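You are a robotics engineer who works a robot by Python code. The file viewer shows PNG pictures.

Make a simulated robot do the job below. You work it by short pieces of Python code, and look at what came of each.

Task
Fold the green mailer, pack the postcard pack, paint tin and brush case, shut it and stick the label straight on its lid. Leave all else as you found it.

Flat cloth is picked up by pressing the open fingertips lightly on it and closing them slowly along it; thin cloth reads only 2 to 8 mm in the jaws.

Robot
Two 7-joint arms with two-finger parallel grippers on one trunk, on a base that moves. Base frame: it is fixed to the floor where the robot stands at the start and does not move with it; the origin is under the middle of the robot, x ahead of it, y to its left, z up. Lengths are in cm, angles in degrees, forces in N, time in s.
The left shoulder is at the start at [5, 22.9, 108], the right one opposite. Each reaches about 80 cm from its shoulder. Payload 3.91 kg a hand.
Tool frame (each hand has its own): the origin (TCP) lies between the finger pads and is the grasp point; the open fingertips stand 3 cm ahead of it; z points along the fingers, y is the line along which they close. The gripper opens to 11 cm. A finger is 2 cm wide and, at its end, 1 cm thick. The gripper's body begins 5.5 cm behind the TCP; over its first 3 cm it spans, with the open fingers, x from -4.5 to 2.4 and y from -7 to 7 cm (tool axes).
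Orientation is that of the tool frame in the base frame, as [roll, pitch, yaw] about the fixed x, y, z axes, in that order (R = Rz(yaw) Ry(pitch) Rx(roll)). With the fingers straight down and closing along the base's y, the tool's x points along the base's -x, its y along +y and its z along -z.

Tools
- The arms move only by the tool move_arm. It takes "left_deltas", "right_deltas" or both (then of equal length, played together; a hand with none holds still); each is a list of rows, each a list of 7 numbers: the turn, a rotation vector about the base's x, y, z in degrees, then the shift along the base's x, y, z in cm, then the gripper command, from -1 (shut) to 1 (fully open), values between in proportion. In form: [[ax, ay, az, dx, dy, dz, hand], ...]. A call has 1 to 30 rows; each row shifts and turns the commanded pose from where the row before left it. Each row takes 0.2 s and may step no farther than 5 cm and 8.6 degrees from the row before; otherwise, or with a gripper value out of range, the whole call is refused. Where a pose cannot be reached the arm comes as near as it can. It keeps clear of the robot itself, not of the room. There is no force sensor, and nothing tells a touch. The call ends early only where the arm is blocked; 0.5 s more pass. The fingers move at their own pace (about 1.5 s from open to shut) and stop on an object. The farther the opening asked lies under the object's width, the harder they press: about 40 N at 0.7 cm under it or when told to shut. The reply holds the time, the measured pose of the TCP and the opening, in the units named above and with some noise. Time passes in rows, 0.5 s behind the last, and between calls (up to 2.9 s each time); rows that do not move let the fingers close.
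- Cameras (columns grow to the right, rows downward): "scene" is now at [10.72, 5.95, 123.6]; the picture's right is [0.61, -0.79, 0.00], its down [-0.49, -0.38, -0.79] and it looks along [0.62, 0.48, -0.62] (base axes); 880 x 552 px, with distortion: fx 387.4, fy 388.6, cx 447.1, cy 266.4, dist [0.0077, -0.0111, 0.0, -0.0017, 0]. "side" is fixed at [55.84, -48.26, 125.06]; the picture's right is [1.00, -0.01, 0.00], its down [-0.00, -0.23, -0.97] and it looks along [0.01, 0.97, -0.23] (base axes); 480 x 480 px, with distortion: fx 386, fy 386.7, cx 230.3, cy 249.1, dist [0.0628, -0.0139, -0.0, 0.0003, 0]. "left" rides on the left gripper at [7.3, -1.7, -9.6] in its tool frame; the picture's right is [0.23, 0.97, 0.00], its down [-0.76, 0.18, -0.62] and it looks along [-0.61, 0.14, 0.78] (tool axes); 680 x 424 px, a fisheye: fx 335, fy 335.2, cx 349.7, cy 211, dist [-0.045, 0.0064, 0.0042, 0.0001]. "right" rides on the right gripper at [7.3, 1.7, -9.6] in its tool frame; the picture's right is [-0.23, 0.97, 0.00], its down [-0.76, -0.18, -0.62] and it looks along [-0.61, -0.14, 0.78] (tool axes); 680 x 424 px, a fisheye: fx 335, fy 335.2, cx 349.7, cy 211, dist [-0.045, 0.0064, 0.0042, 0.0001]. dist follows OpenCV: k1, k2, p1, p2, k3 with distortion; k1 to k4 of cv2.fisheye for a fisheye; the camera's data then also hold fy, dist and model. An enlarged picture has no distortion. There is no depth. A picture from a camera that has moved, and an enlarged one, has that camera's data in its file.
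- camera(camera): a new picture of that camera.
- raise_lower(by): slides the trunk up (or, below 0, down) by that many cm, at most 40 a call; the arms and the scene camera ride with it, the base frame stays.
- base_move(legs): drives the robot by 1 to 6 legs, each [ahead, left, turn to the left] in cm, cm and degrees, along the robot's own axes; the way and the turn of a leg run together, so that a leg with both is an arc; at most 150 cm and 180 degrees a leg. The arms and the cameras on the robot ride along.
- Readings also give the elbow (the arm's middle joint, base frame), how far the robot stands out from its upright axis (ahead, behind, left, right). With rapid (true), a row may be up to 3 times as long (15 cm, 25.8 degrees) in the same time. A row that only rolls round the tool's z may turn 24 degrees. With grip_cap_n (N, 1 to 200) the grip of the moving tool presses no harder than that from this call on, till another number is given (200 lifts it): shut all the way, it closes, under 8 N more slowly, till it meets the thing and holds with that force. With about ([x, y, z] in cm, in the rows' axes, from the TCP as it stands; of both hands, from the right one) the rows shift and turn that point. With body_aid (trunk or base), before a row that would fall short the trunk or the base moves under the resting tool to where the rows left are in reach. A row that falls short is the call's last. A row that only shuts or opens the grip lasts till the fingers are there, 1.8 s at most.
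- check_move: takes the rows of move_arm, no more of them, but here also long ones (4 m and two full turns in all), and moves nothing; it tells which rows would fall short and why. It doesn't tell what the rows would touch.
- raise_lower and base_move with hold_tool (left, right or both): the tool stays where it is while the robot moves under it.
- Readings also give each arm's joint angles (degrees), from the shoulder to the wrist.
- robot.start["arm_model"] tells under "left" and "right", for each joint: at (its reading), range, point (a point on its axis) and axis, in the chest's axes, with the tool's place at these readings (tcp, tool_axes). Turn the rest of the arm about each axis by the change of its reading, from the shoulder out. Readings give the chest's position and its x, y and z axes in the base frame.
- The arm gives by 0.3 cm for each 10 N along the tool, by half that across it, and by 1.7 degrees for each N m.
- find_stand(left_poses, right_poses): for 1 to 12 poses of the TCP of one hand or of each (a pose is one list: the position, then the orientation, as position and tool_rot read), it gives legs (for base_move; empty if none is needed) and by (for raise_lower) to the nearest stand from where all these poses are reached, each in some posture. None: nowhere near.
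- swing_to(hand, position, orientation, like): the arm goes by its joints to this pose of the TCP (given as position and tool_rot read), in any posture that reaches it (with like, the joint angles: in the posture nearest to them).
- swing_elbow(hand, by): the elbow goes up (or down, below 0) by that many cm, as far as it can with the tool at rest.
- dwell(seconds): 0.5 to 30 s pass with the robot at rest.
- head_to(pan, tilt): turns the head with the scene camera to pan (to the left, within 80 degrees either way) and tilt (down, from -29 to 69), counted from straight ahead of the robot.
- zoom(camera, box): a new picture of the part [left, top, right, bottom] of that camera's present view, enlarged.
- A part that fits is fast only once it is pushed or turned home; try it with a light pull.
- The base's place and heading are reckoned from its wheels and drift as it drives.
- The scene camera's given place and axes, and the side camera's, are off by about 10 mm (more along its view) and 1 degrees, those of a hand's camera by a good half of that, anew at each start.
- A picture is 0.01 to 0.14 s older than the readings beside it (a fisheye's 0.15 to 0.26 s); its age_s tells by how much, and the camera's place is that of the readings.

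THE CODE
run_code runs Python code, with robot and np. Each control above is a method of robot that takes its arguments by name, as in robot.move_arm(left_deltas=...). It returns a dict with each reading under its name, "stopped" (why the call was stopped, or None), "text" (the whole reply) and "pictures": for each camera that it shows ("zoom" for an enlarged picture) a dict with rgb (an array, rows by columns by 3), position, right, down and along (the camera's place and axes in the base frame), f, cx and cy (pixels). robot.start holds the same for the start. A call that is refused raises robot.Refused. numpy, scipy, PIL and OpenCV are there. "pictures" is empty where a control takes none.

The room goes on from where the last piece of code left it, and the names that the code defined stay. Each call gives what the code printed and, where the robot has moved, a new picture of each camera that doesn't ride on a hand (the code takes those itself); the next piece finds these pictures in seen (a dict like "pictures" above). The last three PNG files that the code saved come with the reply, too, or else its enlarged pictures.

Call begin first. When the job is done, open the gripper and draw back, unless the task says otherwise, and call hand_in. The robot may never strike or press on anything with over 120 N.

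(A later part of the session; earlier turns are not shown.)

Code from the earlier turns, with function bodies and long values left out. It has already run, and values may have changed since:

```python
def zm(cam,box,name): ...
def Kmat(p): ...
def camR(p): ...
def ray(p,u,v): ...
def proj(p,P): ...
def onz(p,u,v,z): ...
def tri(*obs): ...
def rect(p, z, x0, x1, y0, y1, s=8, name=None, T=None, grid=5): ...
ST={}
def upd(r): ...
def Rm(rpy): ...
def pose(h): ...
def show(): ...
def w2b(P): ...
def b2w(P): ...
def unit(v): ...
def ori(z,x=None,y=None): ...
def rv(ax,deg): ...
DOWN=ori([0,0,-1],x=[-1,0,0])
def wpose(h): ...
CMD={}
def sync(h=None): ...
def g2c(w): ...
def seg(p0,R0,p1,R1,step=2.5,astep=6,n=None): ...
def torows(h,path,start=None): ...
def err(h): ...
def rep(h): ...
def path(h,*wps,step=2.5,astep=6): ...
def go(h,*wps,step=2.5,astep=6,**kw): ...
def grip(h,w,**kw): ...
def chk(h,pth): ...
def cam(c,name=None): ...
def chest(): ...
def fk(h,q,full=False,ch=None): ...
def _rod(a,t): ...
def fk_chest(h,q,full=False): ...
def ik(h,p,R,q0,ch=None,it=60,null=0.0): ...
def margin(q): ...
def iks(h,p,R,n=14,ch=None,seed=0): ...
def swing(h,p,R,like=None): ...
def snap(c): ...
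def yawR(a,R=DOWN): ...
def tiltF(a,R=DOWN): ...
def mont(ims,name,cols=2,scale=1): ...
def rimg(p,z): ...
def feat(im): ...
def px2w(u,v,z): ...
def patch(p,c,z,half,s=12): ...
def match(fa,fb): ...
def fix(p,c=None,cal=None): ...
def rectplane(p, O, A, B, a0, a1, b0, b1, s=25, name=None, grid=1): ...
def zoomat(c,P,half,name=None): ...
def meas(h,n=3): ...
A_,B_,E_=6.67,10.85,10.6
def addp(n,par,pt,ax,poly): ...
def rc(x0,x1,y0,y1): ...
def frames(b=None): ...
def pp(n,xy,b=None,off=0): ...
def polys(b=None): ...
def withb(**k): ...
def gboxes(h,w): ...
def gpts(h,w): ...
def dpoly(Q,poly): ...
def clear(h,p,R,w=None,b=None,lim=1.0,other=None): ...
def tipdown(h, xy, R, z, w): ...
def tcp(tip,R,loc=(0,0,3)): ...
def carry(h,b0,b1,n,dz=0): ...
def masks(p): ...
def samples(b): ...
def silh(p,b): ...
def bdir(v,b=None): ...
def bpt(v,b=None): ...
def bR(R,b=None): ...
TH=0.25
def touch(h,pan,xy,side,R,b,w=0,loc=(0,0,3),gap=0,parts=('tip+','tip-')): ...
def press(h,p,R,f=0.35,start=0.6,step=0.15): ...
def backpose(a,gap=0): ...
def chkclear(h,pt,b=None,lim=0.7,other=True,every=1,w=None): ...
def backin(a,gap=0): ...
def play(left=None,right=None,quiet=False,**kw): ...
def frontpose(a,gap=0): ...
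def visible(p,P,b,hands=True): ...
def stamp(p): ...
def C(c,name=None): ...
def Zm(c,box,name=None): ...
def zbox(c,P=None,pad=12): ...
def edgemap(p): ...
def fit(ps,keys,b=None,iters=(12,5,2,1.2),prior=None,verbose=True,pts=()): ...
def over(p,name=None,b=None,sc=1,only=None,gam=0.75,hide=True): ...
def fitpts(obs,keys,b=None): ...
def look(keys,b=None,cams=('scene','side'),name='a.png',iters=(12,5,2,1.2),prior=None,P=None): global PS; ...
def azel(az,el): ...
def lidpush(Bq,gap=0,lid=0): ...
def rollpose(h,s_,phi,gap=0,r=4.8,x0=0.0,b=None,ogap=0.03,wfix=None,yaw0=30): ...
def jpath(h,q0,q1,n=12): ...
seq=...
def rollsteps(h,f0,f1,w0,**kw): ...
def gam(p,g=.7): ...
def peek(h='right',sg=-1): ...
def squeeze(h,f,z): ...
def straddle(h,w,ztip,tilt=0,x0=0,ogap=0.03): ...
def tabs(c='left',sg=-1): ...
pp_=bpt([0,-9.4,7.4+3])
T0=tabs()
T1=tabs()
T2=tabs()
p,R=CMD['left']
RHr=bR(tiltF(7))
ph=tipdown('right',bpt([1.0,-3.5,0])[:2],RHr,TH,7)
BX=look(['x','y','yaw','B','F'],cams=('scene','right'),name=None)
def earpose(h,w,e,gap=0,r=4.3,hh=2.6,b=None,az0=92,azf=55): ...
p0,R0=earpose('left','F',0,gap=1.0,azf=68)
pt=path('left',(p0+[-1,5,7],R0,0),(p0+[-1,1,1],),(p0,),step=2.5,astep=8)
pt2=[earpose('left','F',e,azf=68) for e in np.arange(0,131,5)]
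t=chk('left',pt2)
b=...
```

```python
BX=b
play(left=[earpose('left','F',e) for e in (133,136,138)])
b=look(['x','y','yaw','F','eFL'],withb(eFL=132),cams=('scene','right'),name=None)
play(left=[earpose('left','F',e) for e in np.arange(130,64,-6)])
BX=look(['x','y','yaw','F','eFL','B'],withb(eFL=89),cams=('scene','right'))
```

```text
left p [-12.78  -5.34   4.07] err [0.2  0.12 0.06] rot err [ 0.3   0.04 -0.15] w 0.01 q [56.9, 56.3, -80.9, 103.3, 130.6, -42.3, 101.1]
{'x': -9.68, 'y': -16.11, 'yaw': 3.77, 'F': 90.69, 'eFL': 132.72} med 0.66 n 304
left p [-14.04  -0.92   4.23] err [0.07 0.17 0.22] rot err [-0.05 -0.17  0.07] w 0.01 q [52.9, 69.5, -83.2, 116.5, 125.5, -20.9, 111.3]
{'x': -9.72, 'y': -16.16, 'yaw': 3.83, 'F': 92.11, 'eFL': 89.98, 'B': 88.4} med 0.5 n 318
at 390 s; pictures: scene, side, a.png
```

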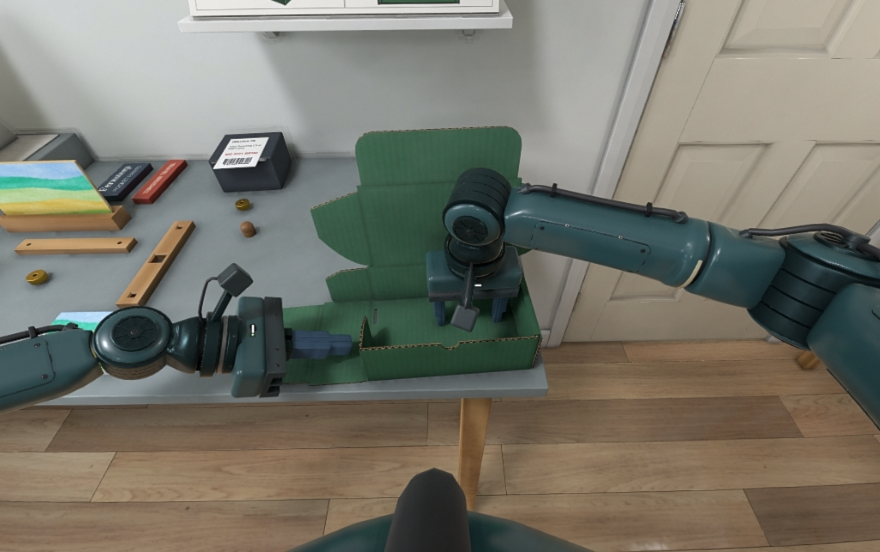

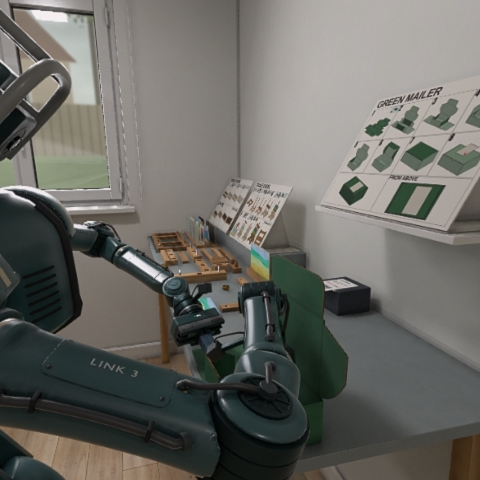

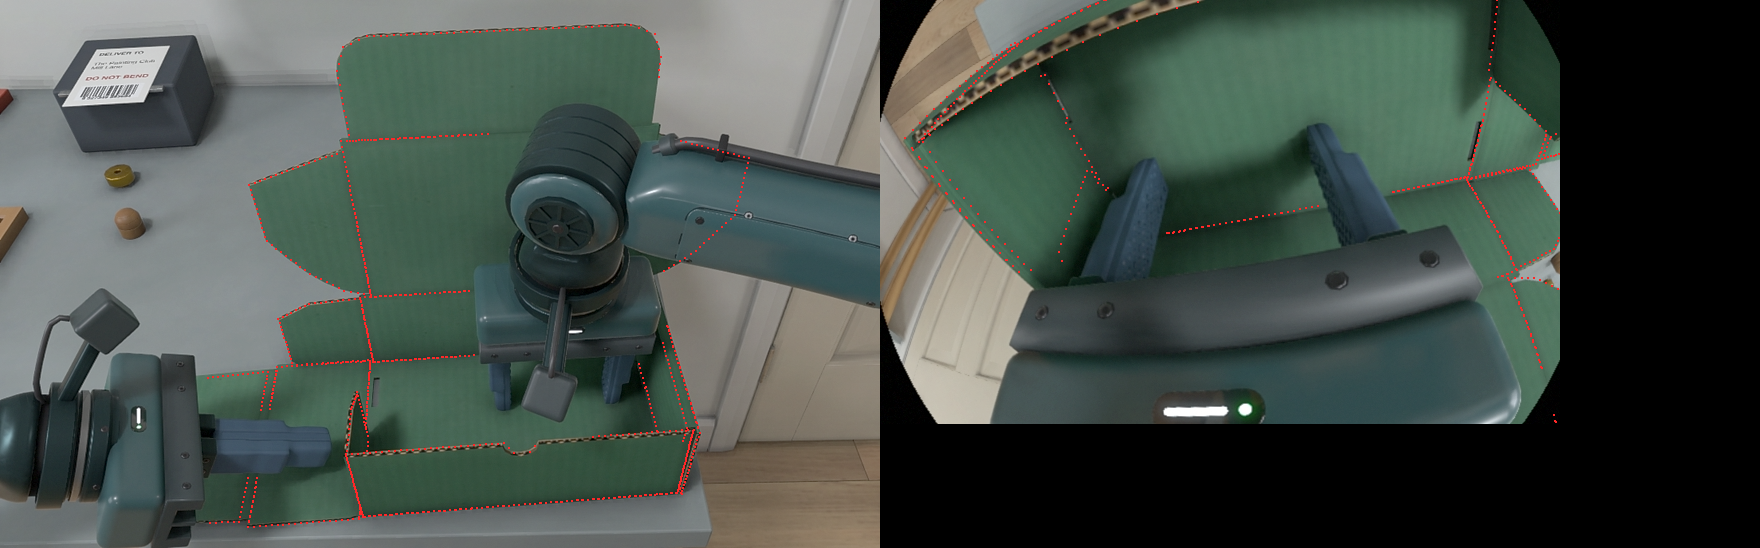

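```python
p0,R0=earpose('left','B',0,gap=0.8,az0=98)
pt=path('left',(CMD['left'][0]+[0,7,1],),(p0+[0,4,0.7],R0),(p0,),step=2)
chkclear('left',pt)
pt2=[earpose('left','B',e,az0=98,b=withb(B=np.interp(e,[0,20],[88.4,91]))) for e in np.arange(0,126,5)]
t=chk('left',pt+pt2[::3]); print(t)
if t.startswith('every'):
    play(left=pt); play(left=pt2)
    b=look(['x','y','yaw','F','B','eBL'],withb(eBL=125,B=91),cams=('scene','right'))
```

```text
clear: {} | every row is in reach
every row is in reach
left p [-1.56  1.98  3.85] err [ 0.24 -0.04 -0.04] rot err [ 0.09 -0.09  0.15] w 0.01 q [58.7, 43.8, -72.5, 64.4, 141.0, -70.4, 83.2]
left p [-8.65 -4.41  3.91] err [-0.02  0.19  0.04] rot err [0.19 0.07 0.17] w 0.01 q [54.6, 58.5, -82.3, 106.0, 129.7, -20.2, 108.9]
{'x': -9.73, 'y': -16.13, 'yaw': 3.87, 'F': 92.16, 'B': 88.6, 'eBL': 120.44} med 0.6 n 339
at 399 s; pictures: scene, side, a.png
```

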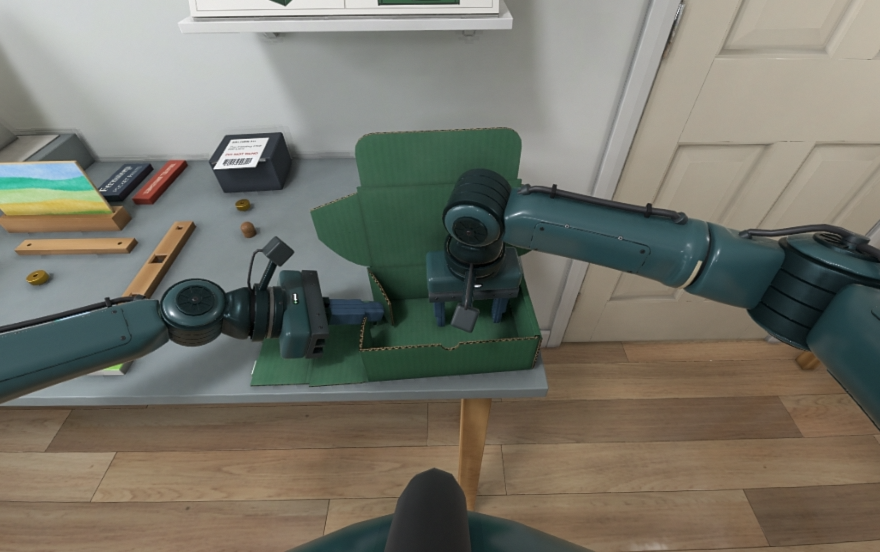

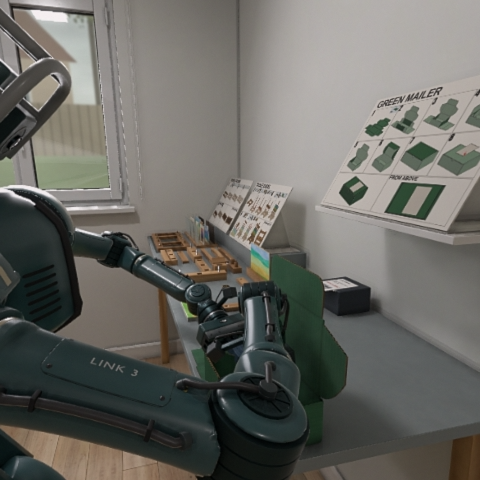

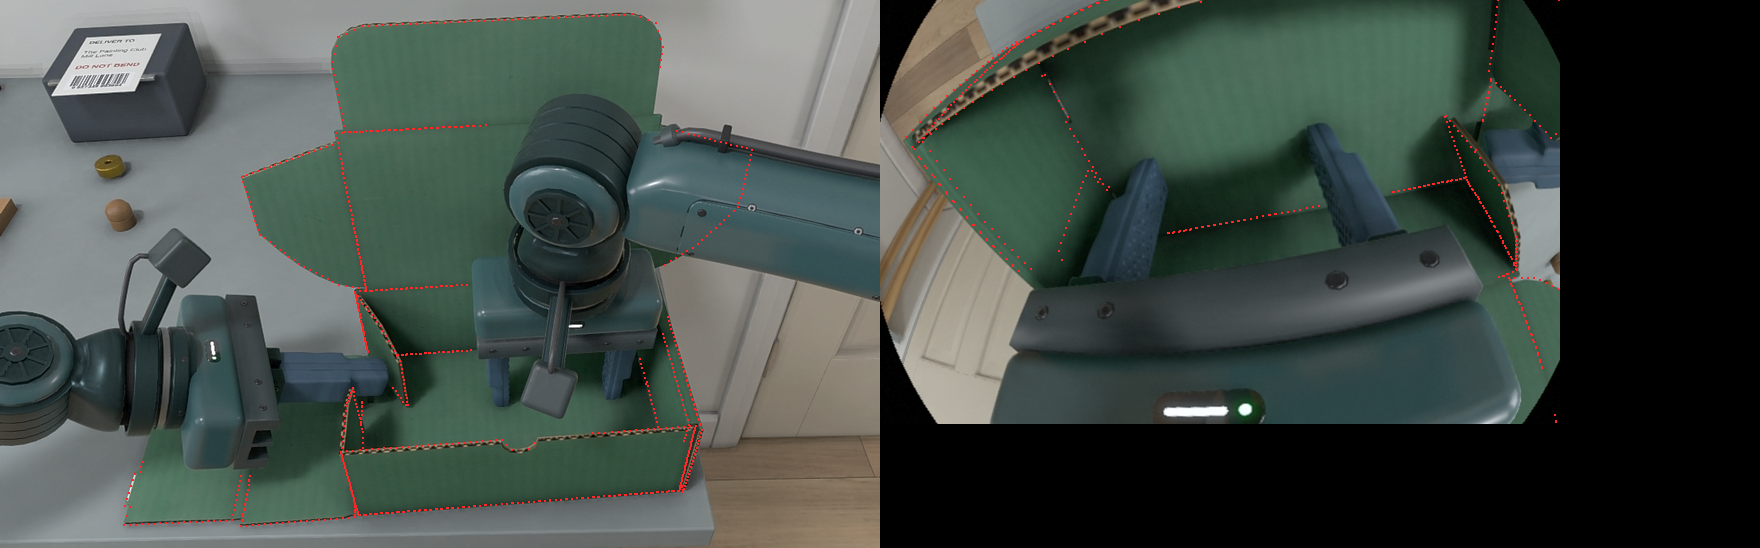

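```python
BX=b
play(left=[earpose('left','B',e) for e in (128,132,136,138)])
b=look(['x','y','yaw','B','eBL'],withb(eBL=132),cams=('scene','right'),name=None)
play(left=[earpose('left','B',e) for e in np.arange(130,64,-6)])
BX=look(['x','y','yaw','F','eFL','eBL','B'],withb(eBL=89),cams=('scene','right'))
```

```text
left p [-8.11 -5.23  4.08] err [0.05 0.12 0.05] rot err [0.37 0.15 0.23] w 0.01 q [57.7, 57.7, -86.0, 106.8, 126.6, -16.3, 114.1]
{'x': -9.72, 'y': -16.13, 'yaw': 3.83, 'B': 88.55, 'eBL': 133.5} med 0.62 n 349
left p [-7.87 -0.26  4.15] err [0.16 0.05 0.11] rot err [0.19 0.07 0.24] w 0.01 q [52.3, 58.8, -75.1, 95.3, 140.2, -41.9, 93.3]
{'x': -9.72, 'y': -16.15, 'yaw': 3.8, 'F': 92.15, 'eFL': 90.64, 'eBL': 89.1, 'B': 88.55} med 0.63 n 334
at 403 s; pictures: scene, side, a.png
```

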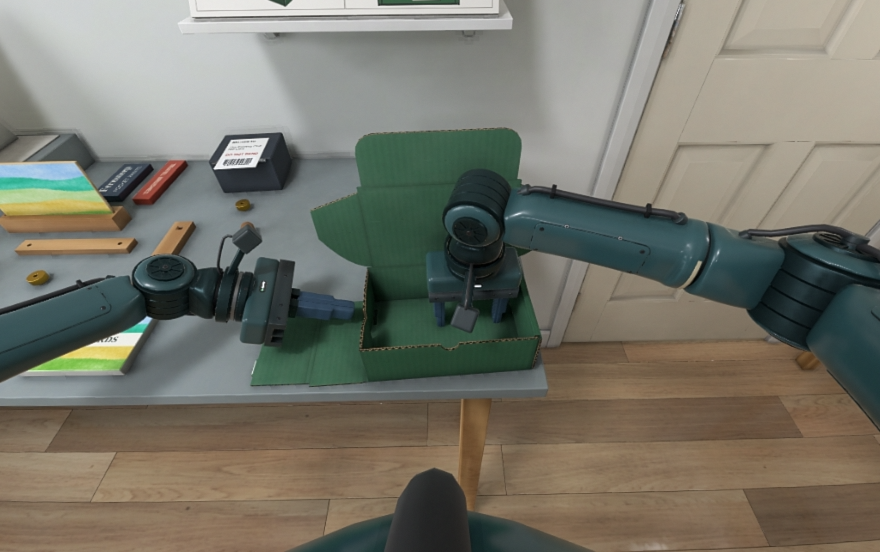

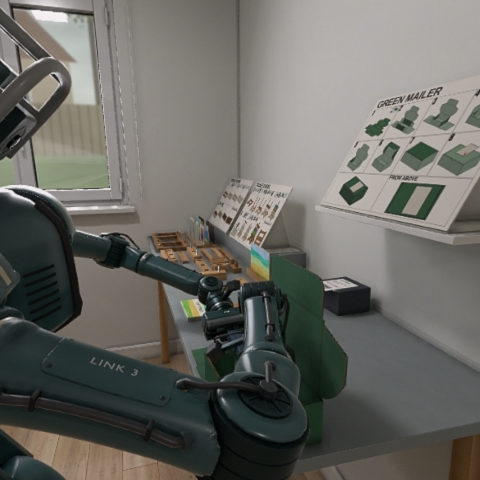

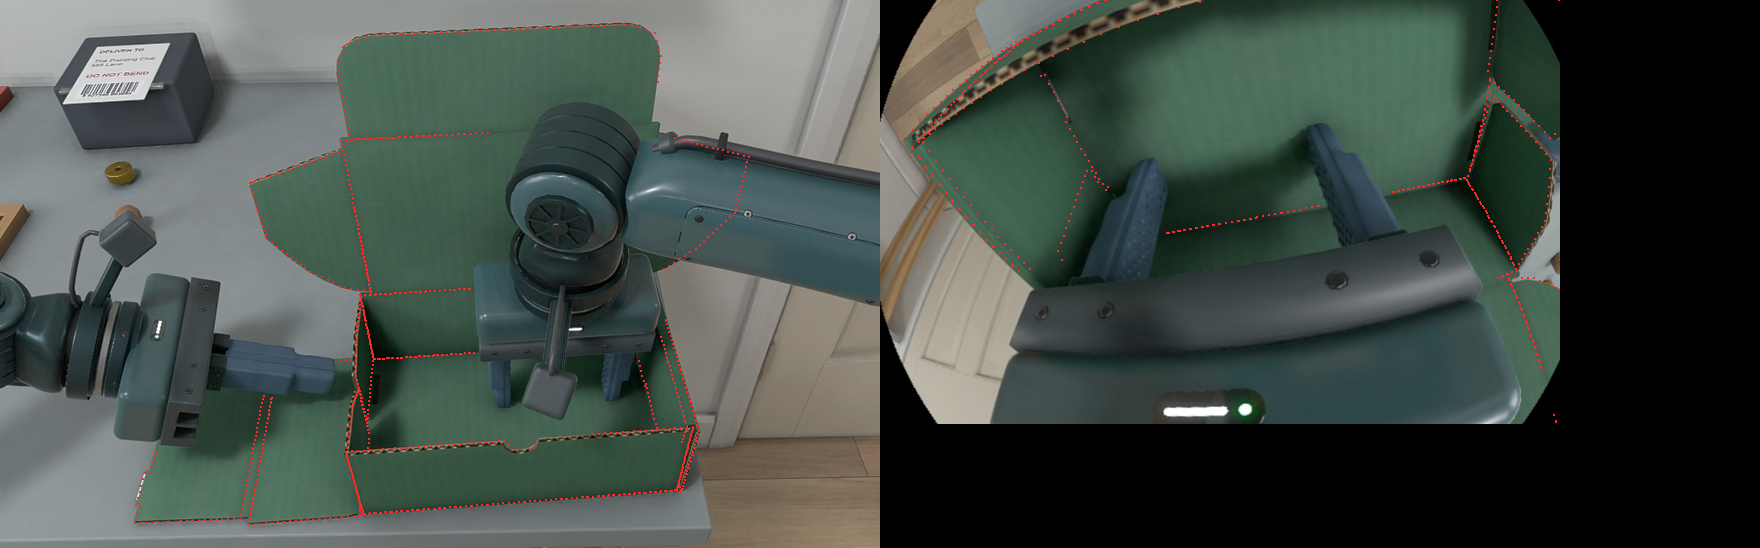

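```python
BX['F']=91.5
go('left',(CMD['left'][0]+[-2,6,4],),([-20,18,14],yawR(20,ori(azel(-90,-30),x=[-1,0,0]))),step=3,astep=8)
def wallgrip(h,sg,z=3.2,x0=0.0): return bpt([x0,sg*10.53,z+3]),bR(DOWN)
pg,Rg=wallgrip('right',-1)
p,R=CMD['right']
pt=path('right',(p+[0,0,2],),(p+[0,0,9],R,3),(pg+[0,0,6],Rg),(pg,),step=2)
chkclear('right',pt); play(right=pt)
grip('right',0,grip_cap_n=14)
pt=carry('right',(BX['x'],BX['y'],BX['yaw']),(-12.3,-16,25),14)
print(chk('right',pt)); play(right=pt)
BX=look(['x','y','yaw','F','eFL','eBL','B'],withb(x=-12.3,y=-16,yaw=25),cams=('scene','right'))
```

```text
left p [-20.05  18.13  13.86] err [-0.05  0.13 -0.14] rot err [-0.28 -0.1   0.3 ] w 0.01 q [51.5, 103.9, -74.2, 115.2, 158.6, -50.6, -7.1]
clear: {} | every row is in reach
right p [ -9.03 -26.69   6.33] err [-0.01 -0.03  0.13] rot err [-0.11  0.09 -0.3 ] w 3.03 q [70.5, 31.0, -75.9, 99.8, 74.1, -96.5, 62.1]
right p [ -9.17 -26.66   6.24] err [-0.16 -0.    0.04] rot err [-0.1  -0.01 -0.2 ] w 0.89 q [70.4, 31.2, -75.8, 100.1, 74.1, -96.5, 62.1]
every row is in reach
right p [ -8.   -25.57   6.24] err [-0.15 -0.03  0.04] rot err [ 0.   0.  -0.4] w 0.88 q [71.9, 28.5, -77.1, 96.1, 74.7, -95.5, 40.2]
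{'x': -12.12, 'y': -15.79, 'yaw': 24.28, 'F': 90.06, 'eFL': 92.89, 'eBL': 93.59, 'B': 88.79} med 0.53 n 352
at 414 s; pictures: scene, side, a.png
```

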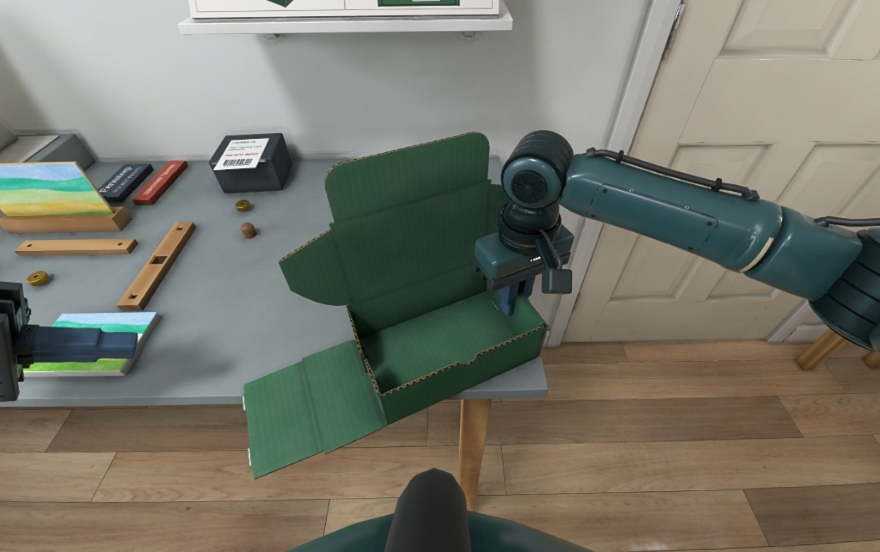

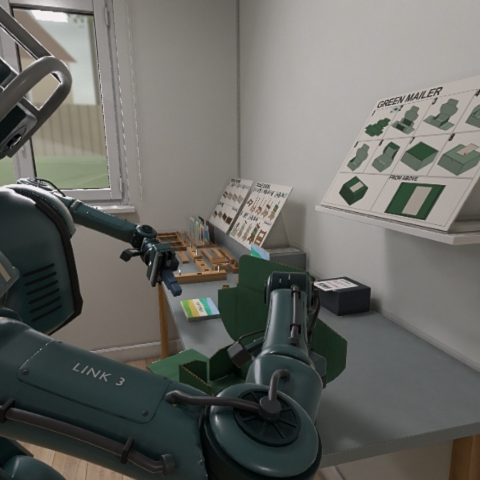

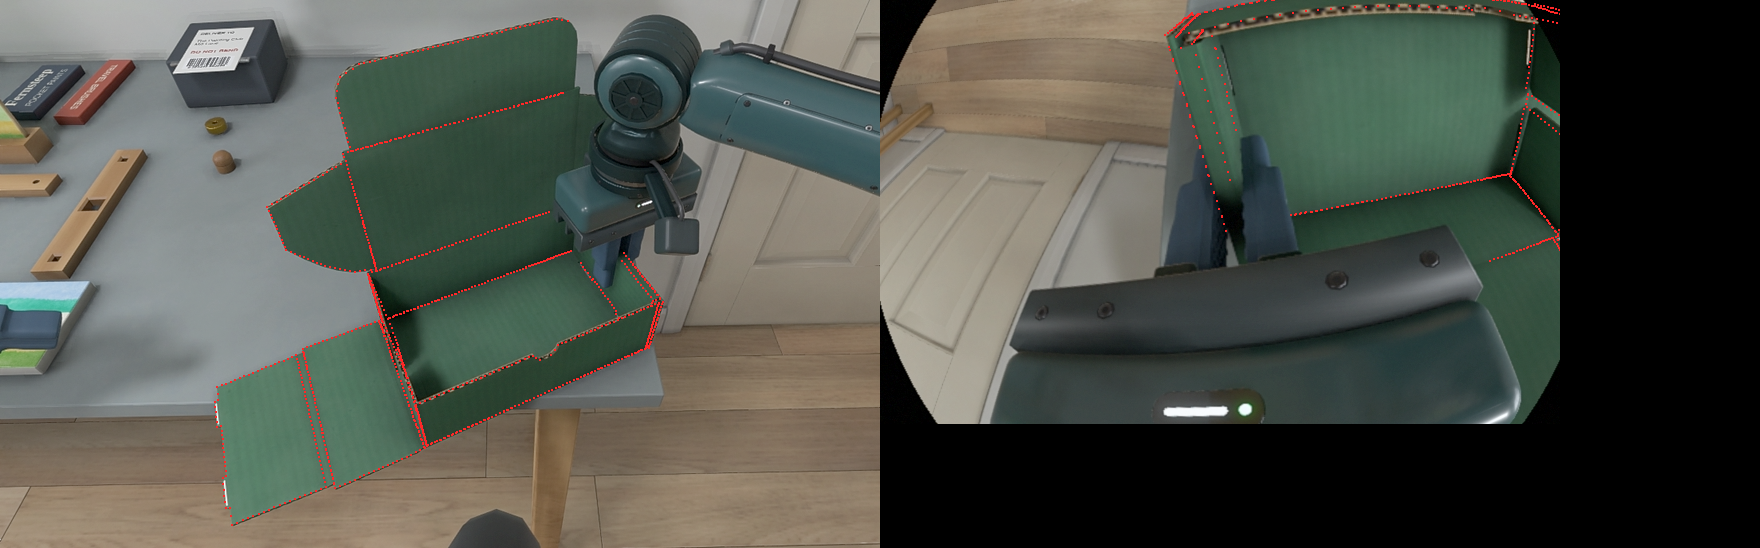

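```python
BX.update(F=91.2,eFL=90.5,eBL=89.5)
grip('right',2.6)
RHr=bR(tiltF(7)); ph=tipdown('right',bpt([1.0,-4.8,0])[:2],RHr,TH,6)
p,R=CMD['right']
pt=path('right',(p+[0,0,5.5],),(ph+[0,0,8.6],RHr,6),(ph+[0,0,1.5],),step=2)
chkclear('right',pt); play(right=pt)
press('right',ph,RHr,f=0.6)
BX=look(['x','y','yaw','B'],cams=('scene','right'),name=None)
OH=('right',)+CMD['right']+(6,)
for s_,phi in[(0,0),(15,4),(30,5),(45,8),(70,10),(90,10),(90,50),(90,80),(90,100),(90,140)]:
    p,R,w,b=rollpose('left',s_,phi,yaw0=5,r=4.4)
    print(s_,phi,p,w,clear('left',p,R,w,b,lim=1.5 if s_<90 else .3,other=OH),clear('right',*OH[1:],b)[4:])
p0,R0,_,_=rollpose('left',0,0,gap=0.8,r=4.3,yaw0=5); zt=R0.apply([0,0,1])
pt=path('left',(p0-9*zt+[-2,0,12],R0,6),(p0-9*zt,),(p0,),step=3,astep=8)
chkclear('left',pt); print(len(pt))
```

```text
right p [ -8.   -25.57   6.24] err [-0.15 -0.03  0.04] rot err [0.09 0.04 0.2 ] w 2.57 q [71.9, 28.5, -77.1, 96.1, 74.8, -95.5, 39.7]
clear: {} | every row is in reach
right p [ -8.79 -19.45   4.88] err [-0.13  0.05  0.03] rot err [ 0.1   0.26 -0.16] w 6.0 q [71.7, 21.9, -80.7, 97.6, 68.3, -89.8, 49.0]
pressed at -0.6 give 0.71
right p [ -8.75 -19.39   3.46] err [-0.08  0.11  0.71] rot err [-0.   -0.   -0.08] w 5.96 q [70.2, 21.9, -81.5, 96.7, 66.7, -88.4, 48.4]
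{'x': -12.12, 'y': -15.82, 'yaw': 24.35, 'B': 88.78} med 0.56 n 356
0 0 [-22.81   7.32  -4.46] 6.0 [('tip-', 'iL', -0.0), ('fin-', 'iL', 0.42)] [('fin-', 'eBR', 0.91), ('fin-', 'pR', 0.8), ('fin-', 'iR', 0.8), ('body', 'sR', 0.38), ('body', 'pR', 0.23), ('body', 'iR', 0.3)]
15 4 [-22.86   7.35  -0.68] 6.0 [('tip-', 'iL', -0.0), ('fin-', 'iL', 0.89)] [('fin-', 'eBR', 0.91), ('fin-', 'pR', 0.8), ('fin-', 'iR', 0.8), ('body', 'sR', 0.38), ('body', 'pR', 0.23), ('body', 'iR', 0.3)]
30 5 [-22.5    6.49   2.65] 6.0 [('tip-', 'iL', 0.0), ('fin-', 'iL', 1.36)] [('fin-', 'eBR', 0.91), ('fin-', 'pR', 0.8), ('fin-', 'iR', 0.8), ('body', 'sR', 0.38), ('body', 'pR', 0.23), ('body', 'iR', 0.3)]
45 8 [-21.78   4.9    5.83] 6.0 [('tip-', 'iL', 0.0)] [('fin-', 'eBR', 0.91), ('fin-', 'pR', 0.8), ('fin-', 'iR', 0.8), ('body', 'sR', 0.38), ('body', 'pR', 0.23), ('body', 'iR', 0.3)]
70 10 [-19.97   1.13   9.57] 6.0 [('tip-', 'iL', -0.0)] [('fin-', 'eBR', 0.91), ('fin-', 'pR', 0.8), ('fin-', 'iR', 0.8), ('body', 'sR', 0.38), ('body', 'pR', 0.23), ('body', 'iR', 0.3)]
90 10 [-18.24  -2.43  11.01] 6.0 [('tip-', 'iL', -0.0)] [('fin-', 'eBR', 0.91), ('fin-', 'pR', 0.8), ('fin-', 'iR', 0.8), ('body', 'sR', 0.38), ('body', 'pR', 0.23), ('body', 'iR', 0.3)]
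90 50 [-17.    -5.04  11.62] 6.0 [('tip-', 'iL', -0.0)] [('fin-', 'eBR', 0.91), ('fin-', 'pR', 0.8), ('fin-', 'iR', 0.8), ('body', 'sR', 0.38), ('body', 'pR', 0.23), ('body', 'iR', 0.3)]
90 80 [-16.03  -7.18  10.89] 4.83 [('tip+', 'sL', 0.03), ('tip+', 'pL', 0.03), ('tip-', 'iL', 0.0)] [('fin-', 'eBR', 0.91), ('fin-', 'pR', 0.8), ('fin-', 'iR', 0.8), ('body', 'sR', 0.38), ('body', 'pR', 0.23), ('body', 'iR', 0.3)]
90 100 [-15.86  -7.56   9.56] 5.07 [('tip+', 'sL', 0.03), ('tip+', 'pL', 0.26), ('tip-', 'iL', 0.0)] [('fin-', 'eBR', 0.91), ('fin-', 'pR', 0.8), ('fin-', 'iR', 0.8), ('body', 'sR', 0.38), ('body', 'pR', 0.23), ('body', 'iR', 0.3)]
90 140 [-15.99  -7.27   7.05] 3.73 [('tip+', 'eBL', 0.23), ('tip+', 'sL', 0.03), ('fin+', 'sL', 0.27), ('tip-', 'iL', -0.0)] [('fin-', 'eBR', 0.91), ('fin-', 'pR', 0.8), ('fin-', 'iR', 0.8), ('body', 'sR', 0.38), ('body', 'pR', 0.23), ('body', 'iR', 0.3)]
clear: {} | left hand would fall short: row 4, 5, 6, 7, 8, 9, 10, 11, 12, 13, 14 (row 4: joint 3, 5 at its end (1 is at the shoulder); short by 0.6 cm and 2.0 degrees; another posture of the arm reaches the last pose; with body_aid the robot looks for a place from which the rows are in reach)
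14
at 421 s; pictures: scene, side, 681_zoom.png
```

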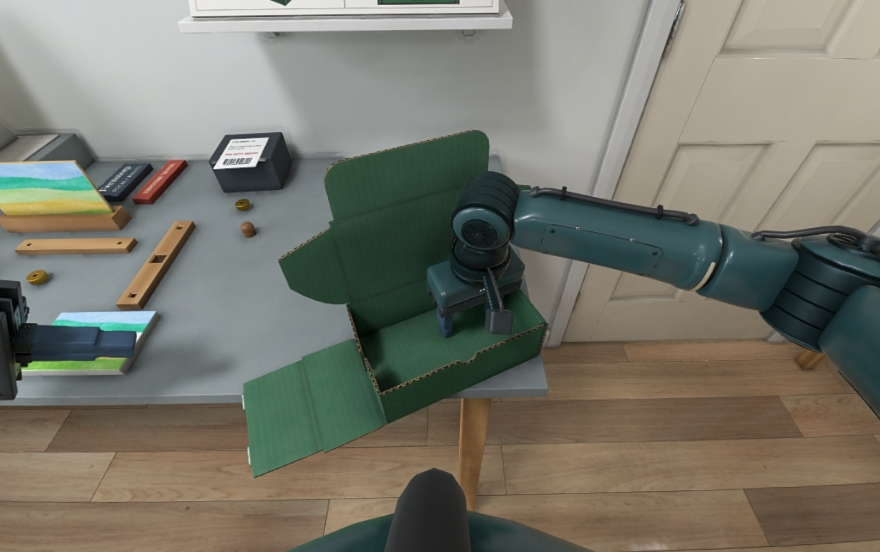

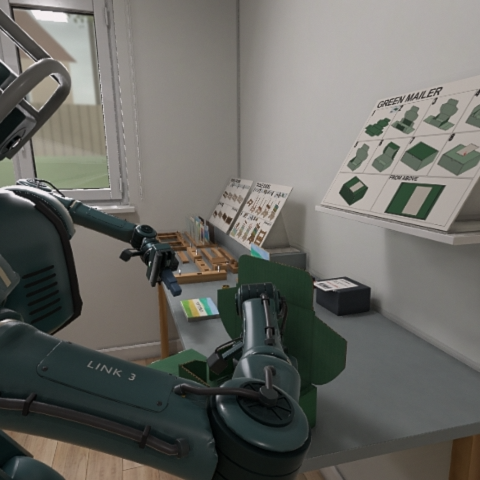

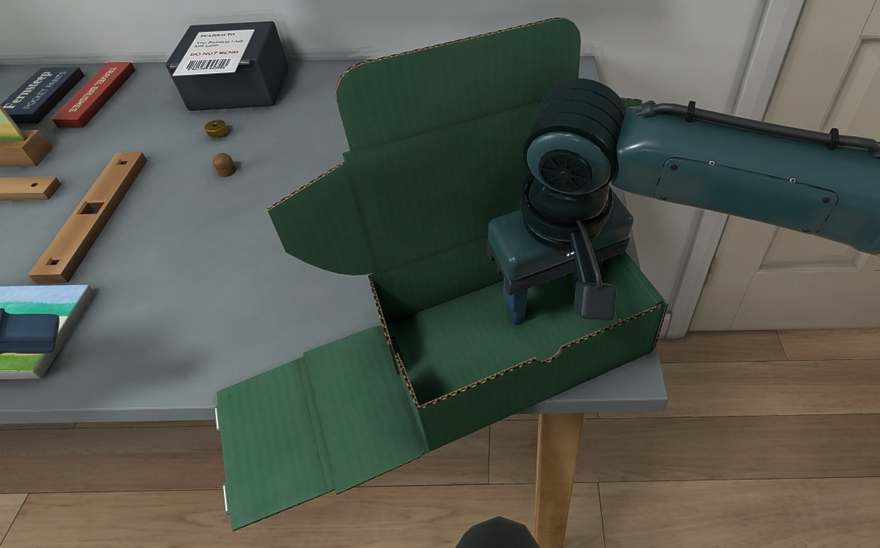

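```python
for o in iks('left',p0,R0)[:6]: print('  ',round(o[0]),o[1].round(),o[2].round())
print(b2w(ST['left_elbow']))
r=upd(robot.swing_elbow(hand='left',by=-18)); rep('left'); print(b2w(ST['left_elbow']))
chkclear('left',pt)
```

```text
53 [ -1.  62. -56.  90.  18.  62. 108.] [-48.  34.  15.]
   50 [ 12.  65. -75.  90.  28.  65. 101.] [-45.  34.  16.]
   31 [-22.  11.  19.  90. 120. -84. -19.] [-58.  14.   2.]
   24 [  32.   65. -102.   90. -140.  -70.  -87.] [-41.  34.  18.]
[-52.84  37.78  34.88]
left p [-19.91  18.04  13.88] err [ 0.09  0.04 -0.12] rot err [-0.25 -0.2   0.4 ] w 0.01 q [149.4, 121.1, -143.1, 115.3, 120.8, -75.1, 24.6]
[-55.12  34.74  17.15]
clear: {} | left hand would fall short: row 5, 6, 7, 8, 9, 10, 11, 12, 13, 14 (row 5: joint 2, 3 at its end (1 is at the shoulder); short by 1.6 cm and 5.0 degrees; another posture of the arm reaches the last pose; with body_aid the robot looks for a place from which the rows are in reach)
at 424 s; pictures: scene, side
```

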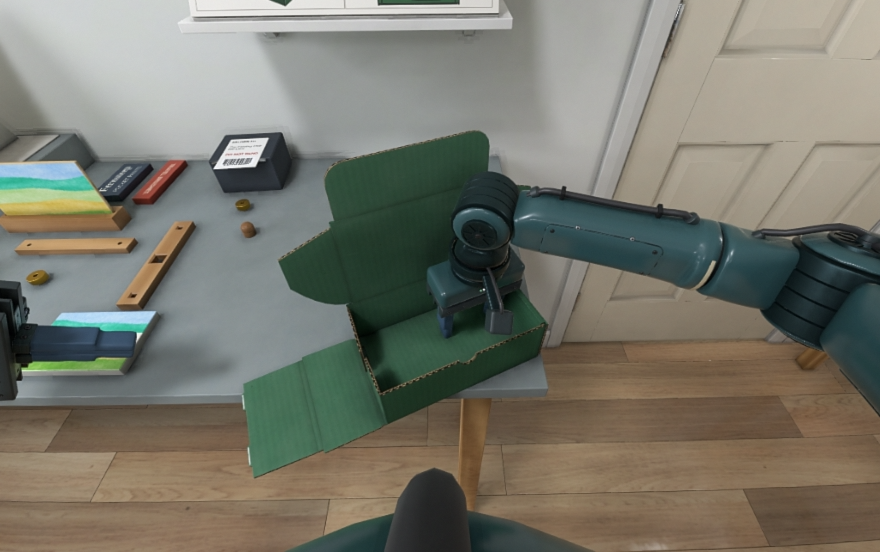

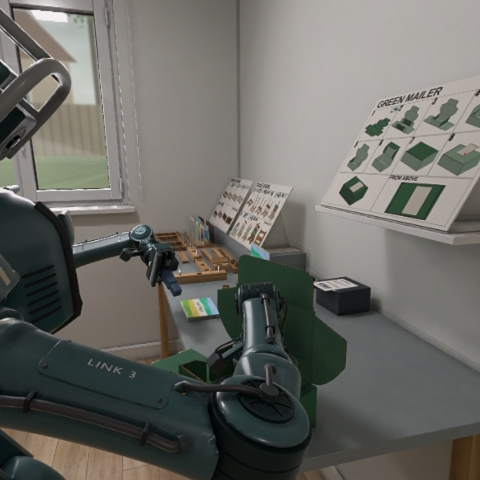

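```python
go('left',([-26,19,17],),step=3)
q,e=ik('left',[-26,19,17],CMD['left'][1],[-15,55,5,115,120,-70,0]); print(q,e); print(jpath('left',ST['left_joint angles'],q,8))
swing('left',[-26,19,17],CMD['left'][1],like=q)
pt=path('left',(p0-9*zt+[-2,0,12],R0,6),(p0-9*zt,),(p0,),step=3,astep=8)
chkclear('left',pt); print(len(pt))
```

```text
left p [-25.94  19.27  16.93] err [ 0.06  0.27 -0.07] rot err [-0.25 -0.2   0.4 ] w 0.01 q [137.8, 128.4, -124.4, 122.6, 124.5, -83.3, 26.8]
[-48.26  53.5   58.44 122.98 126.94 -80.32  24.55] 0.011870969067504804
[[-25.73  18.96  16.94]
 [-26.46  22.62  19.6 ]
 [-24.47  20.85  21.7 ]
 [-22.29  15.79  21.72]
 [-21.51  10.78  20.85]
 [-21.68   8.96  20.04]
 [-22.66  11.92  18.7 ]
 [-26.    19.    17.  ]]
left p [-25.97  19.14  17.08] err [0.03 0.14 0.08] rot err [-0.  0.  0.] w 0.01 q [-50.7, 55.1, 58.9, 122.8, 128.1, -78.4, 23.2]
clear: {} | every row is in reach
14
at 432 s; pictures: scene, side
```

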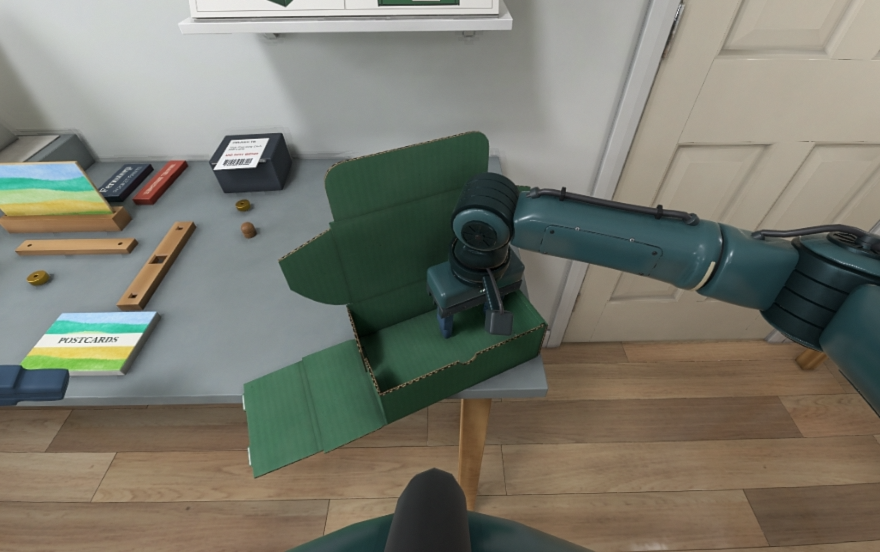

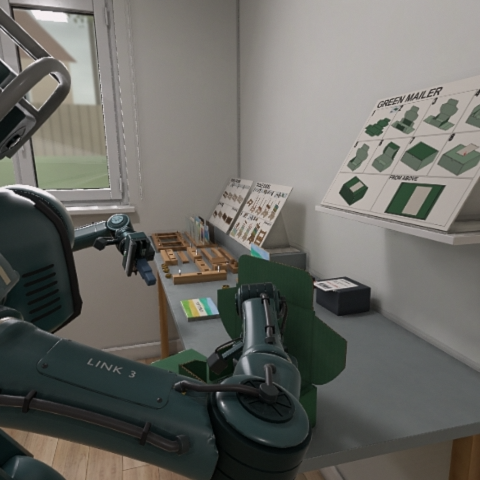

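```python
play(left=pt)
print(chk('left',[rollpose('left',*e,yaw0=5)[:3] for e in seq]))
BX=look(['x','y','yaw','B'],cams=('scene','left'))
```

```text
left p [-22.65   7.04  -5.17] err [ 0.12 -0.18  0.09] rot err [-0.   -0.    0.15] w 5.93 q [-22.1, 14.5, 14.5, 89.2, 124.1, -79.6, -21.2]
every row is in reach
{'x': -12.08, 'y': -15.91, 'yaw': 24.34, 'B': 88.59} med 0.71 n 347
at 435 s; pictures: scene, side, a.png
```

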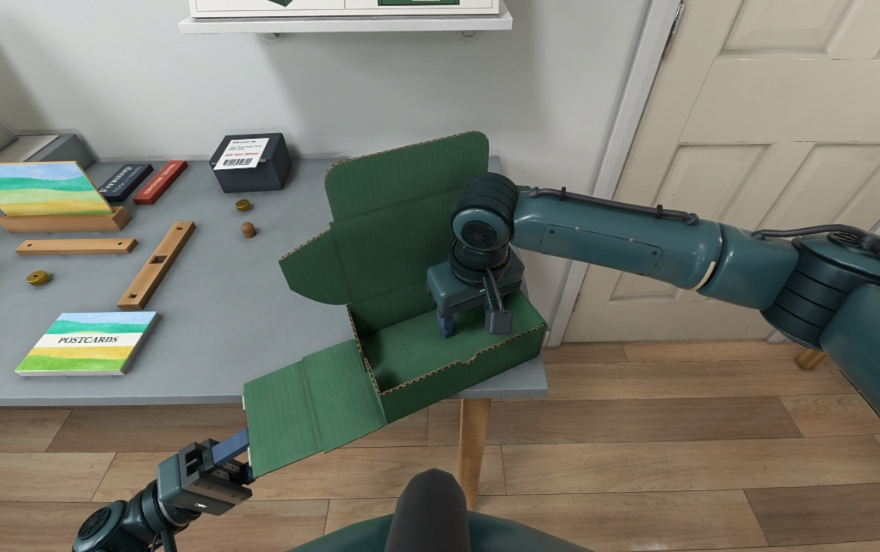

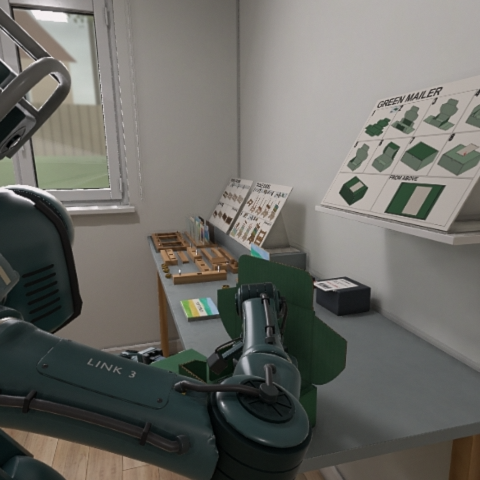

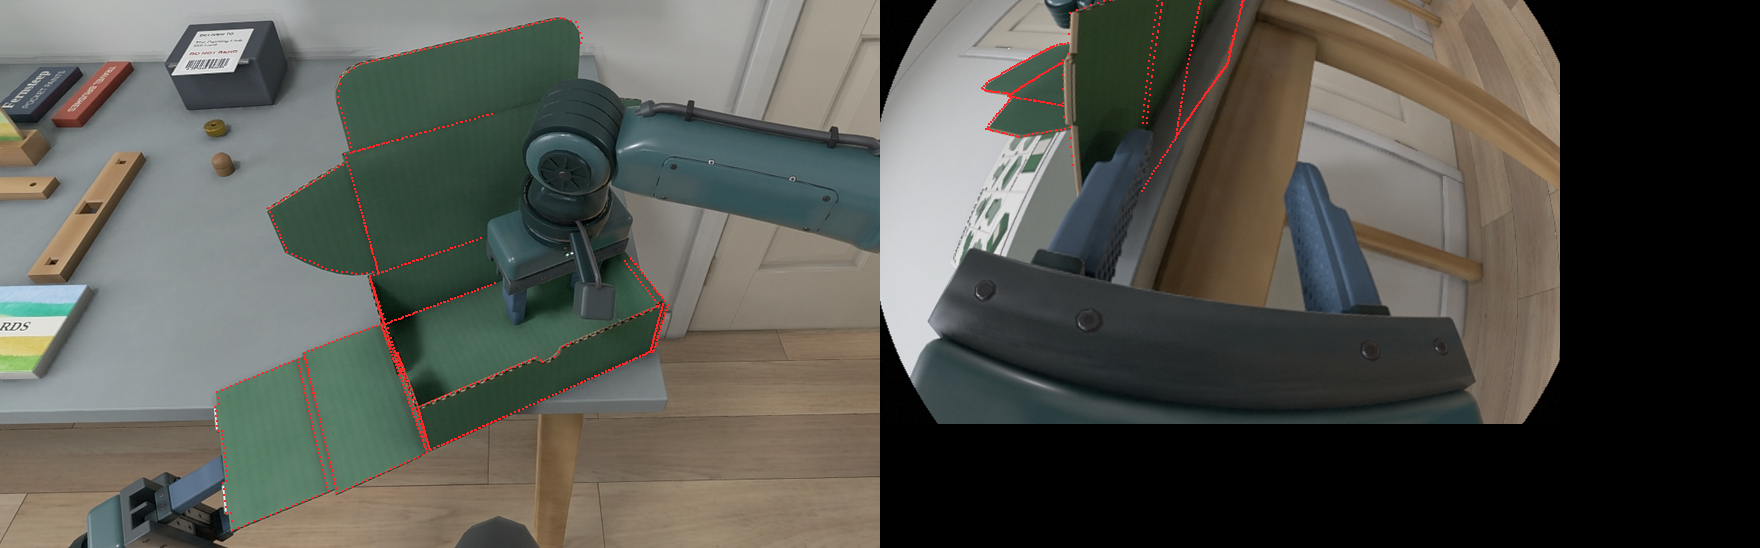

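```python
play(left=[rollpose('left',s_,min(8,s_/4),r=4.3,yaw0=5)[:3] for s_ in np.arange(0,70.1,3.5)])
b=look(['x','y','yaw','B','F','sL','pL'],withb(sL=69,pL=8),cams=('scene','right','left'),prior={'pL':8})
```

```text
left p [-19.9    1.07   9.43] err [ 0.08 -0.07  0.07] rot err [ 0.02 -0.1   0.2 ] w 5.95 q [-20.0, 38.8, 7.0, 133.2, 90.3, -54.3, 40.3]
{'x': -12.11, 'y': -15.81, 'yaw': 24.48, 'B': 88.7, 'F': 91.63, 'sL': 68.57, 'pL': 14.42} med 0.5 n 443
at 440 s; pictures: scene, side, a.png
```

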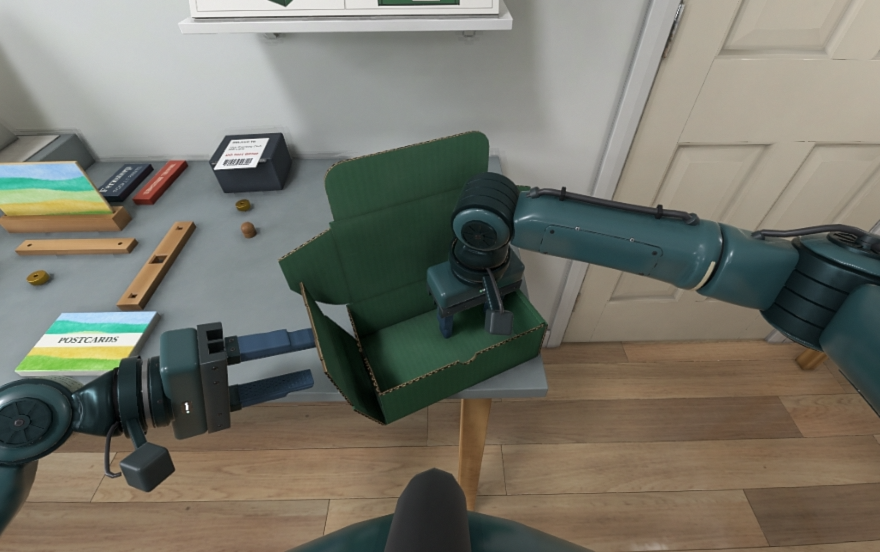

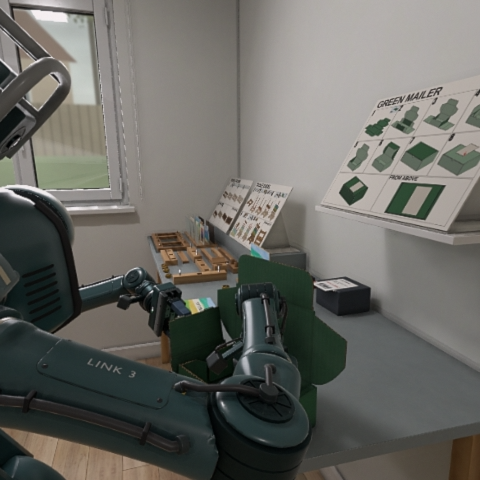

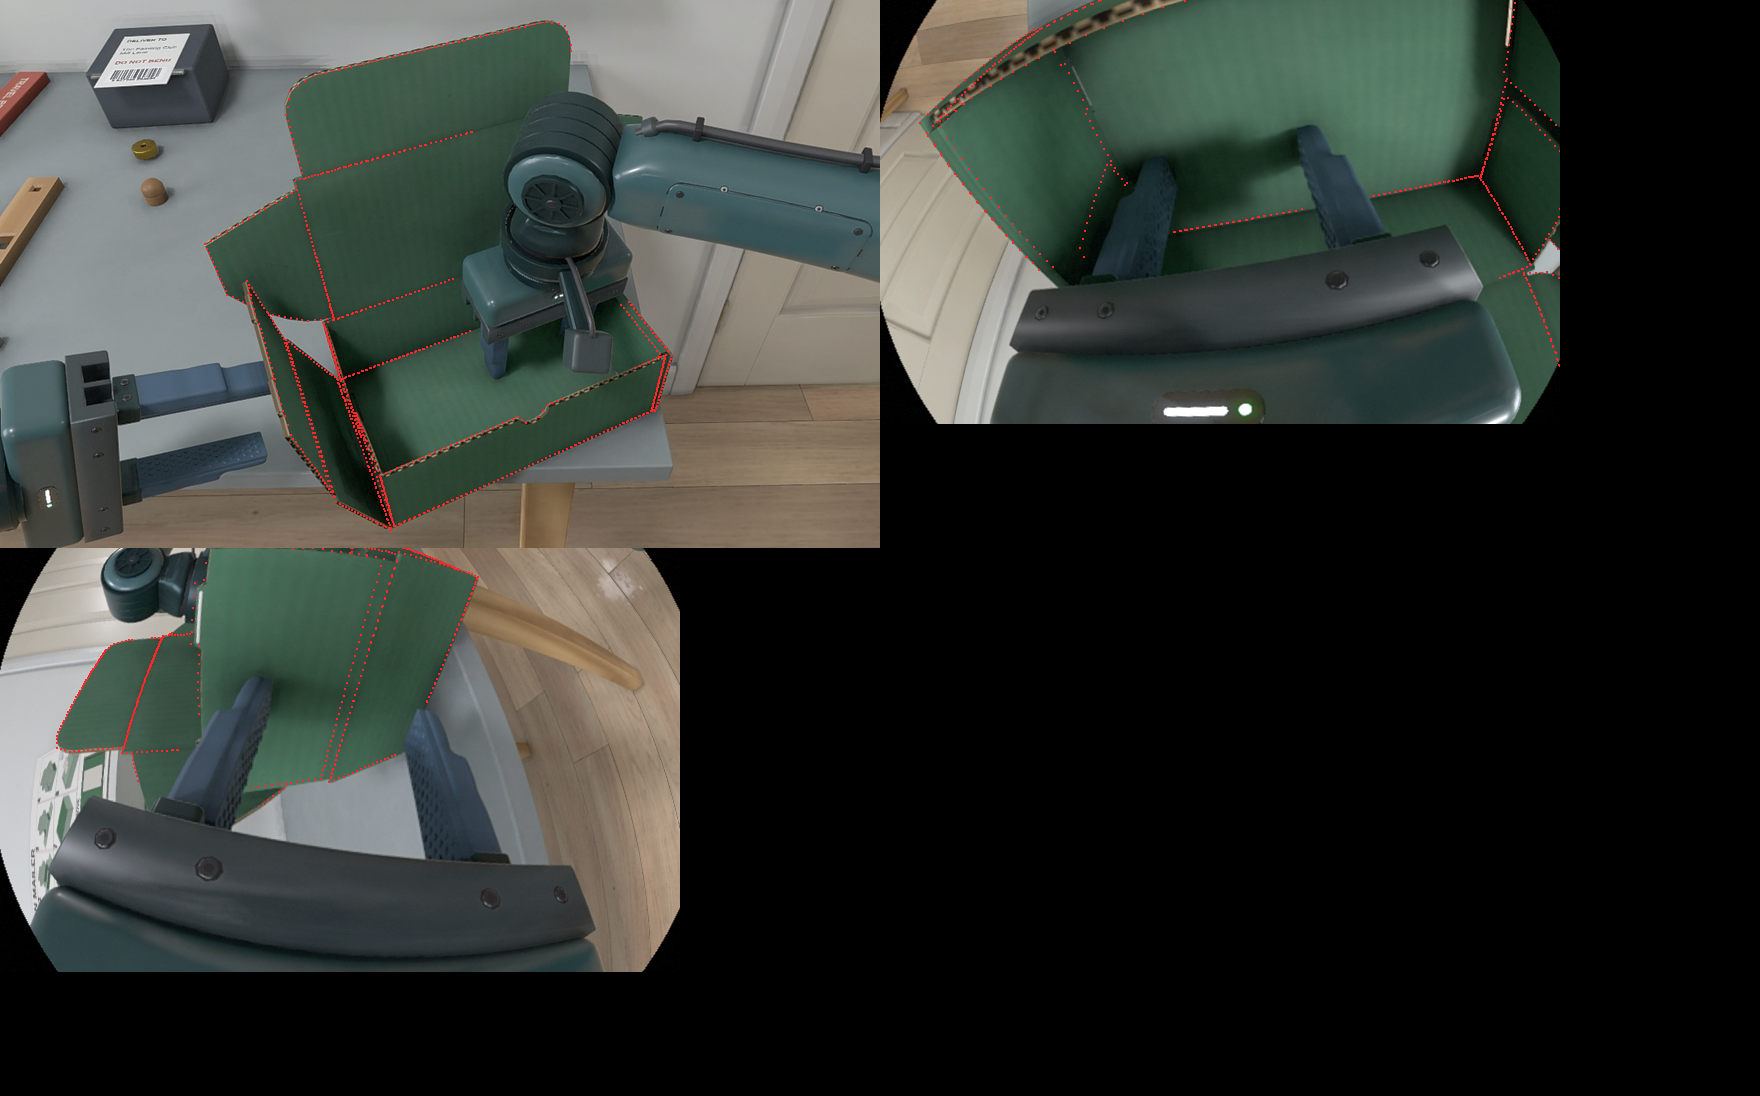

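```python
BX=b
pt=[rollpose('left',s_,10,r=4.4,yaw0=5)[:3] for s_ in np.arange(72,90.1,3)]+[rollpose('left',90,f,r=4.6,yaw0=5)[:3] for f in np.arange(14,42.1,4)]
pt2=[rollpose('left',90,f,r=4.7,wfix=5.6)[:3] for f in np.arange(46,82.1,3)]
print(chk('left',pt+pt2))
play(left=pt)
b=look(['x','y','yaw','B','F','sL','pL'],withb(sL=90,pL=40),cams=('scene','right','left'),name=None); BX=b
play(left=[rollpose('left',90,f,r=4.7,wfix=5.6)[:3] for f in np.arange(46,82.1,3)])
b=look(['x','y','yaw','B','F','sL','pL'],withb(sL=90,pL=78),cams=('scene','right','left'))
```

```text
every row is in reach
left p [-17.3   -4.65  11.9 ] err [-0.11 -0.    0.08] rot err [ 0.17 -0.14  0.02] w 5.93 q [27.5, 39.1, -27.1, 134.0, 65.0, -89.5, 85.0]
{'x': -12.16, 'y': -15.78, 'yaw': 24.56, 'B': 88.72, 'F': 92.28, 'sL': 87.89, 'pL': 45.09} med 0.58 n 358
left p [-16.17  -7.33  10.83] err [-0.07 -0.16  0.11] rot err [ 0.08 -0.18  0.04] w 5.63 q [54.9, 34.2, -55.1, 122.9, 68.6, -100.9, 99.6]
{'x': -12.12, 'y': -15.81, 'yaw': 24.27, 'B': 88.79, 'F': 92.52, 'sL': 88.23, 'pL': 79.37} med 0.64 n 335
at 447 s; pictures: scene, side, a.png
```

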